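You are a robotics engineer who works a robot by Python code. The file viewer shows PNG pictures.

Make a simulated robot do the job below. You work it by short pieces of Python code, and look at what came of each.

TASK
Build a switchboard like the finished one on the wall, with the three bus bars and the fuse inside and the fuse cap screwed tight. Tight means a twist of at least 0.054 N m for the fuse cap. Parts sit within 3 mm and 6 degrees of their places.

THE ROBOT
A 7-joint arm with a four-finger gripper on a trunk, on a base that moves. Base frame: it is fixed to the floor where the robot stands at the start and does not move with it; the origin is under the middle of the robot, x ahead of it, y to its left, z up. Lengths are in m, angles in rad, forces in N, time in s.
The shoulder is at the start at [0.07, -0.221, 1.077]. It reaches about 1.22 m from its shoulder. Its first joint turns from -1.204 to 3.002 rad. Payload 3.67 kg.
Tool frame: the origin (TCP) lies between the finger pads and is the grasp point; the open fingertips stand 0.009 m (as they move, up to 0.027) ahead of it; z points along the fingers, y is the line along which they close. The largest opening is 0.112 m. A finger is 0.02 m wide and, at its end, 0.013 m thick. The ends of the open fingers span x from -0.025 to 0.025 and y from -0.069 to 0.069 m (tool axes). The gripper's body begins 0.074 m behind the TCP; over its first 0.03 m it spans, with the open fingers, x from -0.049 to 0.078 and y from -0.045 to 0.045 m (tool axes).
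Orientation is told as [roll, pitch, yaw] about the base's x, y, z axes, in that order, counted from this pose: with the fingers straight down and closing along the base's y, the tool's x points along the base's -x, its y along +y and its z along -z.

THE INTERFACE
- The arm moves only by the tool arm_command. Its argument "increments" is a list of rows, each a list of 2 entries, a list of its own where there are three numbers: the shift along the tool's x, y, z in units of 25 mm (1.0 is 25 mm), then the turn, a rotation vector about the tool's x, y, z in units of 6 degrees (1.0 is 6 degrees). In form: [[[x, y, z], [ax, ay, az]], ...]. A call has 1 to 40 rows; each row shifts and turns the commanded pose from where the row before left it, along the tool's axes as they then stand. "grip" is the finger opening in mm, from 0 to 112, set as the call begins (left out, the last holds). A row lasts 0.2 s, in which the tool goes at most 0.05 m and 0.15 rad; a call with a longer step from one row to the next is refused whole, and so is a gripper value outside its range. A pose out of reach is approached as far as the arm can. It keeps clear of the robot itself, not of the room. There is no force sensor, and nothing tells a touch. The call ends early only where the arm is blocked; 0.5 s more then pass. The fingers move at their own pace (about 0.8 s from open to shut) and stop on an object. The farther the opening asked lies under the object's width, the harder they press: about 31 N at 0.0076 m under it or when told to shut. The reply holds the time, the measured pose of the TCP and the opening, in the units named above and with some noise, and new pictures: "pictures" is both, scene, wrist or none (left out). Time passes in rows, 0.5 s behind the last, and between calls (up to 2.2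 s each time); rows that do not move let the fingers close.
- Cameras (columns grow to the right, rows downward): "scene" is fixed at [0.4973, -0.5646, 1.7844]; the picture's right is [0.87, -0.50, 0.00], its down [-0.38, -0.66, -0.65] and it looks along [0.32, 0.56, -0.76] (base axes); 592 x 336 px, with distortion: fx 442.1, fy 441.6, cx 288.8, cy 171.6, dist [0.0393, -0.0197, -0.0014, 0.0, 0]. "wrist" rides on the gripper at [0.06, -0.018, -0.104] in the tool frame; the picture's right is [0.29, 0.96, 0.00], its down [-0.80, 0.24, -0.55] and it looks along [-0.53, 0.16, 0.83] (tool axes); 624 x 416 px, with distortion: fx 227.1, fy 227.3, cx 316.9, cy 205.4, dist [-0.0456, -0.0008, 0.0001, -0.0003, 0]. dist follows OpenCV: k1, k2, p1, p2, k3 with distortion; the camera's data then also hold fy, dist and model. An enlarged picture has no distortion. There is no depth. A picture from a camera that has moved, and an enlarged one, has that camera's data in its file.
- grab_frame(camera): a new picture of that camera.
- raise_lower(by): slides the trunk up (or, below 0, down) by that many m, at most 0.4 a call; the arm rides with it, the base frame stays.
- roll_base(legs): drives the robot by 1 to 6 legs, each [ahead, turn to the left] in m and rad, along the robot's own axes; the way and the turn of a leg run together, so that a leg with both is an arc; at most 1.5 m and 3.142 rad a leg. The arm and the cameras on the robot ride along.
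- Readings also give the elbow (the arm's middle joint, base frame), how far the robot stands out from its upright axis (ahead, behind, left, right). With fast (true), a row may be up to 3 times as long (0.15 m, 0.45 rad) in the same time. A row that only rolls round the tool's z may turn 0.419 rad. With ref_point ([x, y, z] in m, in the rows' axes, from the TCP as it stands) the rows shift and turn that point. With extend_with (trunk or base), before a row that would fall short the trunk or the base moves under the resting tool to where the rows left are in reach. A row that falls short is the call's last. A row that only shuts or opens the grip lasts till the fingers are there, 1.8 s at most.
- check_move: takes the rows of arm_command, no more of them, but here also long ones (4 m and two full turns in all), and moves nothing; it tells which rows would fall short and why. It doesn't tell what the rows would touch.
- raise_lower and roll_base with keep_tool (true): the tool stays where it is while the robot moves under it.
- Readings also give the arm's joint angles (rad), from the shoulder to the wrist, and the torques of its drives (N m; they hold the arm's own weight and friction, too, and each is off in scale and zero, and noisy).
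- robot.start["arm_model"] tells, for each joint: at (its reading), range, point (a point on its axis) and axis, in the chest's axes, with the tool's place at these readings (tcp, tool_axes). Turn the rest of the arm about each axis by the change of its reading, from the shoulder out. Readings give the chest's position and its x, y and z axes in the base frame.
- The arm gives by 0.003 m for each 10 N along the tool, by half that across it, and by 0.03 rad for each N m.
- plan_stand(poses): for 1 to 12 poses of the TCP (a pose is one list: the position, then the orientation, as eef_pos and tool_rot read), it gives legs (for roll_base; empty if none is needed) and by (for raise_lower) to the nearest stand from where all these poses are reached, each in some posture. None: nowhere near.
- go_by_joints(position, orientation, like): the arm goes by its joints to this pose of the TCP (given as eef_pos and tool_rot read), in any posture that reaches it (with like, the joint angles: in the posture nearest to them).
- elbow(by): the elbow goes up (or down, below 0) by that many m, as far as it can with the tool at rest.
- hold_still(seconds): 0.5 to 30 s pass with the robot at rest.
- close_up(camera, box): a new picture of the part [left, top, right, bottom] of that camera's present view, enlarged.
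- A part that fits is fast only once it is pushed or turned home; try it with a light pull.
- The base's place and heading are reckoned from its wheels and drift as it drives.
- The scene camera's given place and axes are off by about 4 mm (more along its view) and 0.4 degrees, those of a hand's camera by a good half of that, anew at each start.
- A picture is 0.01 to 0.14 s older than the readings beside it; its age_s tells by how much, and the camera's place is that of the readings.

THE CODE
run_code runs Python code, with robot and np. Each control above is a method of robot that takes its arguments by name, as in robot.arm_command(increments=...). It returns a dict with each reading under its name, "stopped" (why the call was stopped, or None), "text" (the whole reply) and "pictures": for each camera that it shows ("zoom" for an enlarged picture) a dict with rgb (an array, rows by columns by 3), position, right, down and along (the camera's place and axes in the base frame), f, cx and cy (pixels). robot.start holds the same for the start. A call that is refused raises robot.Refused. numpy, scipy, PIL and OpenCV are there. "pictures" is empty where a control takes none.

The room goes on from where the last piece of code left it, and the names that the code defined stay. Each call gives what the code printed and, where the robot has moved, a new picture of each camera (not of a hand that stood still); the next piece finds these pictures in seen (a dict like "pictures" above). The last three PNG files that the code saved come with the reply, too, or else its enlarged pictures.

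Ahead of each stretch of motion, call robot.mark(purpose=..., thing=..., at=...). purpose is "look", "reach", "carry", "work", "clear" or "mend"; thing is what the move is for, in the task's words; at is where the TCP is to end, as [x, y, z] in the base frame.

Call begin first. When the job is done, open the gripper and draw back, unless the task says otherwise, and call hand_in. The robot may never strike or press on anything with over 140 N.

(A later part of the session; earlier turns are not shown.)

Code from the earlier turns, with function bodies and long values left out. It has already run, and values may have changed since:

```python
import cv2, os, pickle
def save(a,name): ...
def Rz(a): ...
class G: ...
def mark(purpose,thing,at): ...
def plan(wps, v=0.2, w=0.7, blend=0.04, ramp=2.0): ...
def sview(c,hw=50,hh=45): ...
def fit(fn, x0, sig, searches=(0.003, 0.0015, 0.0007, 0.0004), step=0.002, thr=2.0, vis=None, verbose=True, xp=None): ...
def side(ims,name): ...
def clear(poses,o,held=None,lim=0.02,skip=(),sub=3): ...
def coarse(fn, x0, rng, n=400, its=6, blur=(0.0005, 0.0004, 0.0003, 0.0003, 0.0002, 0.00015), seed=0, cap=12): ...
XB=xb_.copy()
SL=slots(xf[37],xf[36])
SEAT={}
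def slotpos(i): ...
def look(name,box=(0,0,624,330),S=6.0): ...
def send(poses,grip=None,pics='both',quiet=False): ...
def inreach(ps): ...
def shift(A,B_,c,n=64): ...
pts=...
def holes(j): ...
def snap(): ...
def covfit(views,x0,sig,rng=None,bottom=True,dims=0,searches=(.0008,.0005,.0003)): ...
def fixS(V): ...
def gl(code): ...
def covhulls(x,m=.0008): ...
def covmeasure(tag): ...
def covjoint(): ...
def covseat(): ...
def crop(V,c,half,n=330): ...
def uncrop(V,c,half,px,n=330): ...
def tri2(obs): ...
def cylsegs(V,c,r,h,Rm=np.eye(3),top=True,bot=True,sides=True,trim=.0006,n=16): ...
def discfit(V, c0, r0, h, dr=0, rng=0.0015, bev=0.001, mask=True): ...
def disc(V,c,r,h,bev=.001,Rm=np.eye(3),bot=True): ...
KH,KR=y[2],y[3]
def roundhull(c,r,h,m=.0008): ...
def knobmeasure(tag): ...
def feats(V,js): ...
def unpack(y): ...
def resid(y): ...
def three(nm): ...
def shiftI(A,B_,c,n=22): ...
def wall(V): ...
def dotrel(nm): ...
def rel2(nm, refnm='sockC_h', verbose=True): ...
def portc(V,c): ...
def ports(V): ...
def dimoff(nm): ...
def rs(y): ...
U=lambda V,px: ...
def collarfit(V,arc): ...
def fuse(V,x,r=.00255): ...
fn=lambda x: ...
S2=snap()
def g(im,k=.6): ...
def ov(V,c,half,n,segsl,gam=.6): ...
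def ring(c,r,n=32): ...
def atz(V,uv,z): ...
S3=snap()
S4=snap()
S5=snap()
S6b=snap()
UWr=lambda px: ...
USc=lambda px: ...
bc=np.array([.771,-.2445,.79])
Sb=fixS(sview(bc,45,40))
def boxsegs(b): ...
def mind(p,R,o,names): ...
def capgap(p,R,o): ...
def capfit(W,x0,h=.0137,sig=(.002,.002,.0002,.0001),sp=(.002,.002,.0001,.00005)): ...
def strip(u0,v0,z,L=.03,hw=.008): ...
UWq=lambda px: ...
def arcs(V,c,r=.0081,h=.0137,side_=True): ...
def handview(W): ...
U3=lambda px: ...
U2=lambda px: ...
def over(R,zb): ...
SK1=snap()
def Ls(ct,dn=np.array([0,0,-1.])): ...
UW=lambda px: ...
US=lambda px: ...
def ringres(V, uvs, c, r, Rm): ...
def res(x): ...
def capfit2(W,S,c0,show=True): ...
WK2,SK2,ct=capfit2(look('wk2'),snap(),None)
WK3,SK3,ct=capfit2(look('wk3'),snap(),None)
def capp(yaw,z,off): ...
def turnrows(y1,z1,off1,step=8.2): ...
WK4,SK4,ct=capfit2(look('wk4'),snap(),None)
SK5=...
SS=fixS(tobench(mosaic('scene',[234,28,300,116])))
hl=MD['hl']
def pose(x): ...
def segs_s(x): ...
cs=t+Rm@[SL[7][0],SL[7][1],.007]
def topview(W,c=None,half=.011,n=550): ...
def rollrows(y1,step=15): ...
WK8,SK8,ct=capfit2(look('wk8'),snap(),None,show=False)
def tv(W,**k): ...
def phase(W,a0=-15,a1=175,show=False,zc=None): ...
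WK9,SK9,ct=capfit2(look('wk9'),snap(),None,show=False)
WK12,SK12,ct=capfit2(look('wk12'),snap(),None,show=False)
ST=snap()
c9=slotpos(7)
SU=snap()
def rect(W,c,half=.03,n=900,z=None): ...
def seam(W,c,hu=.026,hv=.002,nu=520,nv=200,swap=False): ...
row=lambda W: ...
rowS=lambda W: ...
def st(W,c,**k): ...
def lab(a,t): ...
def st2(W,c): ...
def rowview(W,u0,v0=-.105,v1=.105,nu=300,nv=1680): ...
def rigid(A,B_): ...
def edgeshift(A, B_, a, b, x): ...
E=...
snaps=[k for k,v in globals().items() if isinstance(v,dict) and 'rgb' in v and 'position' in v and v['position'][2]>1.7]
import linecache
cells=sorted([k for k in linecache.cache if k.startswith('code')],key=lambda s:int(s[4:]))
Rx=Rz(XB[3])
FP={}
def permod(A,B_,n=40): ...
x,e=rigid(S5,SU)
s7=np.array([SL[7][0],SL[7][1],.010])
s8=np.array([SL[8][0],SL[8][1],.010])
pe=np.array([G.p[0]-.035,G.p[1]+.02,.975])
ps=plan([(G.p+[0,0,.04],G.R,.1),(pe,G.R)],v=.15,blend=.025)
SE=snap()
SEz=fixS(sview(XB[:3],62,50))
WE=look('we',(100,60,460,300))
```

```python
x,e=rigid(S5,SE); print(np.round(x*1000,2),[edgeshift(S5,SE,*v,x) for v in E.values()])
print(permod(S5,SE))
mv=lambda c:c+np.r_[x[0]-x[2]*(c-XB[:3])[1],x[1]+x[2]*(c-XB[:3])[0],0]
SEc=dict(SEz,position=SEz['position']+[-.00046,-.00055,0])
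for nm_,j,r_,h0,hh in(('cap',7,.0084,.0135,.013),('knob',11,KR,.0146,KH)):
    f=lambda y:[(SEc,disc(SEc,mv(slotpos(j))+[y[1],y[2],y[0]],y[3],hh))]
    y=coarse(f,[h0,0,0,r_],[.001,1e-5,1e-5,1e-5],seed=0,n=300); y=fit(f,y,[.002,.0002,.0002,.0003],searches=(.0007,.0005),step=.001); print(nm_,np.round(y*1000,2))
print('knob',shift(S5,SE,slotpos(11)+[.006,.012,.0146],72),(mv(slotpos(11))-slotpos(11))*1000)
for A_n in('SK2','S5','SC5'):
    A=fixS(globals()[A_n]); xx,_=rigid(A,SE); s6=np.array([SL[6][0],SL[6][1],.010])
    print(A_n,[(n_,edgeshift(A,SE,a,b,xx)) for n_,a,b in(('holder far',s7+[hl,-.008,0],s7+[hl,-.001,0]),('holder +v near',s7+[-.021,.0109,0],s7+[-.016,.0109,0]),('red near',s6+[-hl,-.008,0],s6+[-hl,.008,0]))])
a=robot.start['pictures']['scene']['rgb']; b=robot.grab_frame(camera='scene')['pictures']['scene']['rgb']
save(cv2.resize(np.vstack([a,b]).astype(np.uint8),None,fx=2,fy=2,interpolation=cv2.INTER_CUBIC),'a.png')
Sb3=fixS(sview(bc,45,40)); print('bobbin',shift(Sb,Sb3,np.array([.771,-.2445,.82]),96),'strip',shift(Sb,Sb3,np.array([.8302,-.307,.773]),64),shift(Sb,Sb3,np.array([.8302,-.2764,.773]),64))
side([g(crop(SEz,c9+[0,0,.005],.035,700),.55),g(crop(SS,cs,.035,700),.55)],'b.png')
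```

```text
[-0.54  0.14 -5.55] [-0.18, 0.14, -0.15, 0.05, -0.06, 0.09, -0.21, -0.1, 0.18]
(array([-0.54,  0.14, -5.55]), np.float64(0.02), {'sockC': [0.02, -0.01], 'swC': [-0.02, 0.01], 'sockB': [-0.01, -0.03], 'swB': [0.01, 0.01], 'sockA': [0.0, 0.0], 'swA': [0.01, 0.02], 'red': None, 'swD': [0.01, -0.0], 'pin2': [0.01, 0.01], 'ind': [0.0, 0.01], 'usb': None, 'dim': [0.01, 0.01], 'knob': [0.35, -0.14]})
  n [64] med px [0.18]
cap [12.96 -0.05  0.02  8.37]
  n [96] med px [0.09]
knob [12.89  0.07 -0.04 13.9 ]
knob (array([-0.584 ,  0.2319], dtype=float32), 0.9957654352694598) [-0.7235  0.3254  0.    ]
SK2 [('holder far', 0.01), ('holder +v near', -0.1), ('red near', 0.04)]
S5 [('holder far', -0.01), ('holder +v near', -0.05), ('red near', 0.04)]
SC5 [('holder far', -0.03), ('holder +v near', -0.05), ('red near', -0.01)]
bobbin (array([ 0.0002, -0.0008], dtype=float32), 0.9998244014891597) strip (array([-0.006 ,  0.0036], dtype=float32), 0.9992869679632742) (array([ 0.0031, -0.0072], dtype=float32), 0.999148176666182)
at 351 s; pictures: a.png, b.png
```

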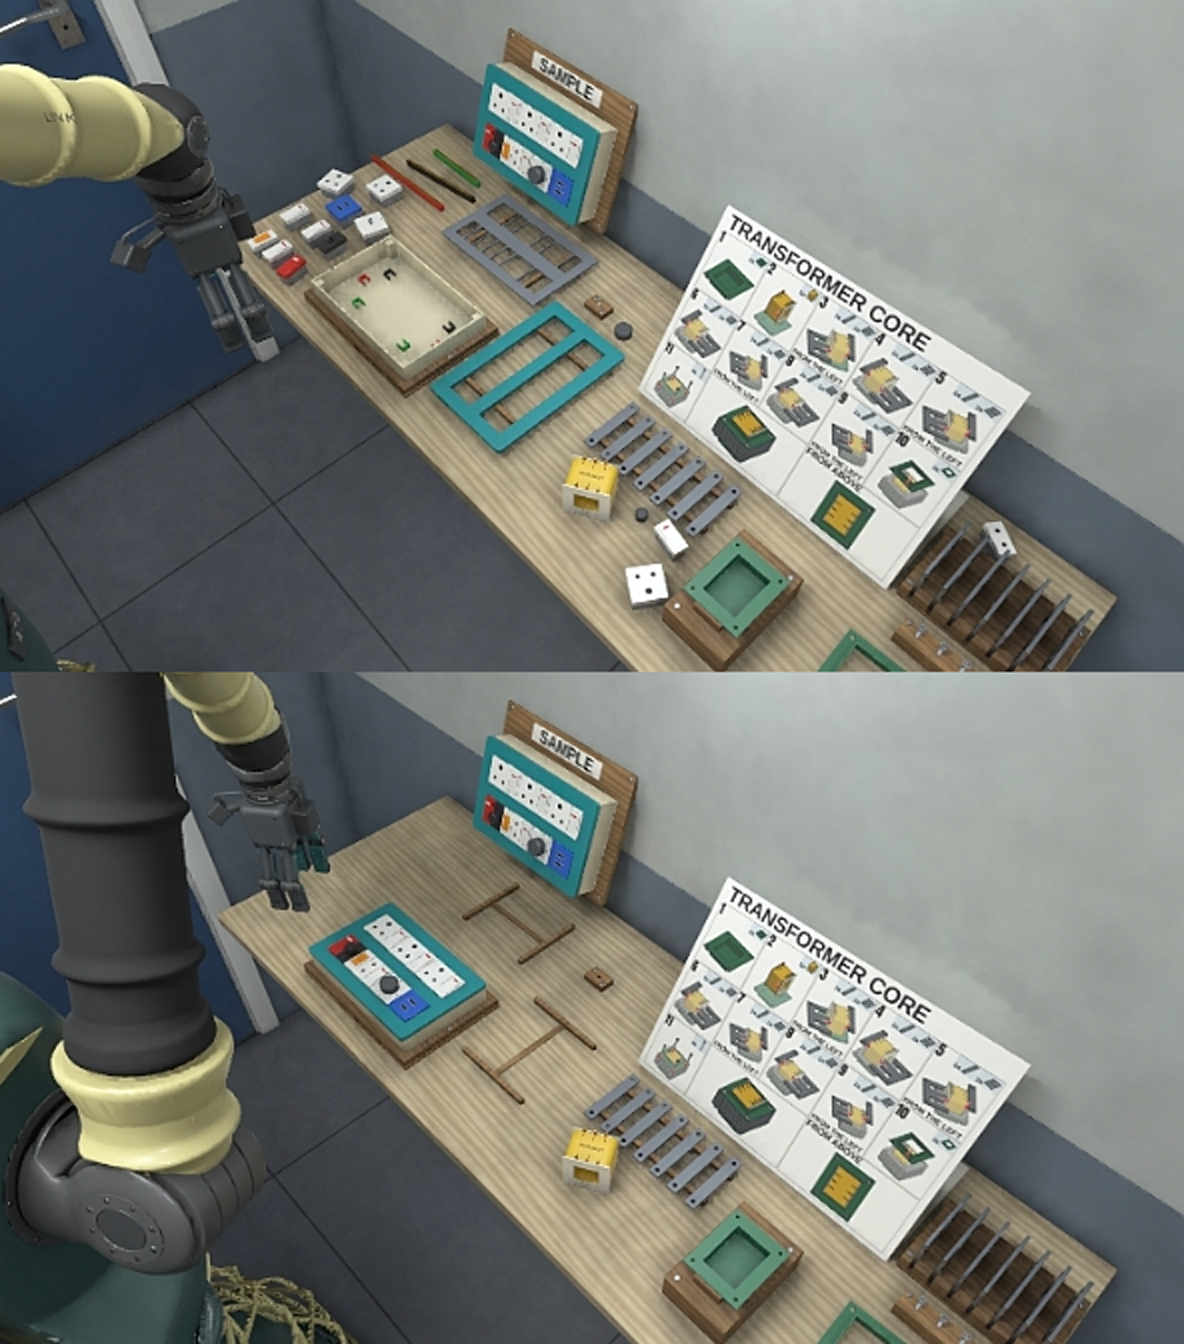

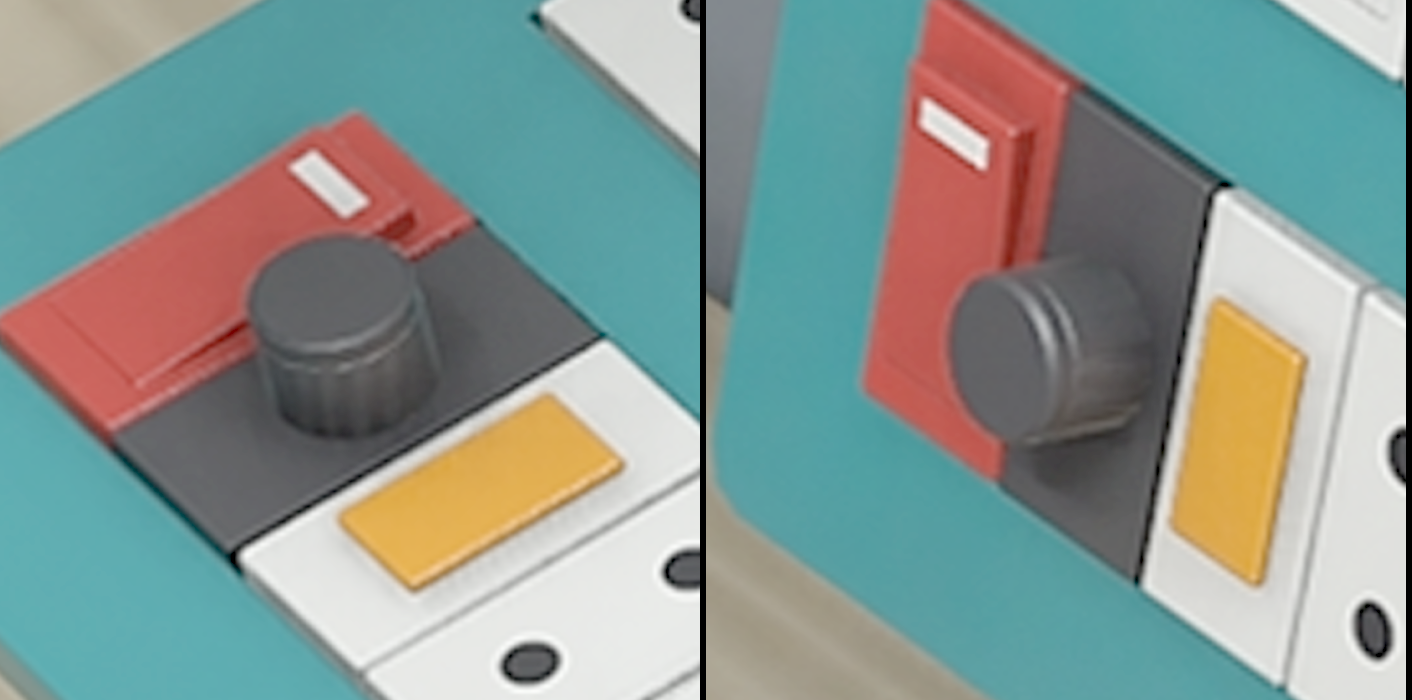

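```python
ck=slotpos(11); d=np.cross(ck-SE['position'],[0,0,1]); d/=np.linalg.norm(d)
for A_n in('S5','SH','SK2'):
    A=fixS(globals()[A_n]); xx,_=rigid(A,SE); loc=lambda p:Rz(XB[3]).T@(p-XB[:3])
    print(A_n,[edgeshift(A,SE,loc(ck+s*d*.0139+[0,0,.003]),loc(ck+s*d*.0139+[0,0,.011]),xx) for s in(1,-1)])
    ys=[]
    for V in(A,SE):
        V=dict(V,mask=None); f=lambda y:[(V,disc(V,ck+[y[0],y[1],.0135],.0139,KH))]
        ys.append(fit(f,[0,0],[.002,.002],searches=(.0012,.0007,.0005),step=.001,verbose=False))
    q=ck-XB[:3]; print('  disc',np.round((ys[1]-ys[0])*1000,2),'predicted',np.round(np.array([xx[0]-xx[2]*q[1],xx[1]+xx[2]*q[0]])*1000,2))
side([g(crop(S5,ck,.03,600),.7),g(crop(SE,ck,.03,600),.7)],'a.png')
```

```text
S5 [0.01, -0.01]
  disc [-0.71  0.32] predicted [-0.72  0.33]
SH [0.01, -0.01]
  disc [-0.7   0.24] predicted [-0.71  0.24]
SK2 [0.0, 0.0]
  disc [-0.66  0.4 ] predicted [-0.67  0.41]
at 351 s; pictures: a.png
```

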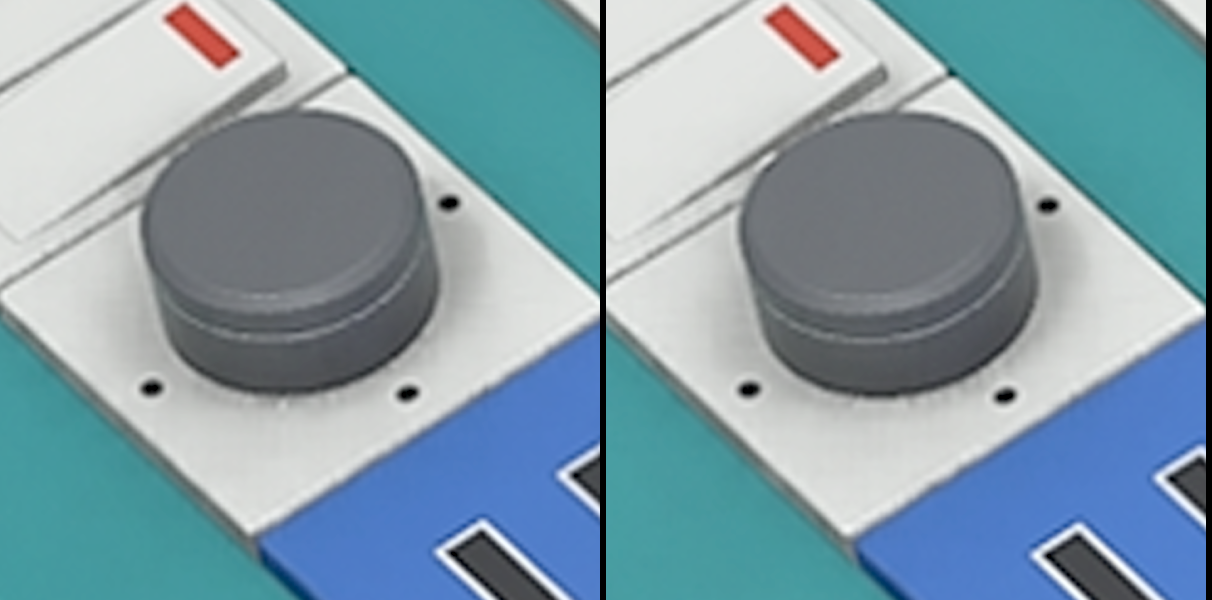

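Request:
hand_in()

```text
Handed in.
```

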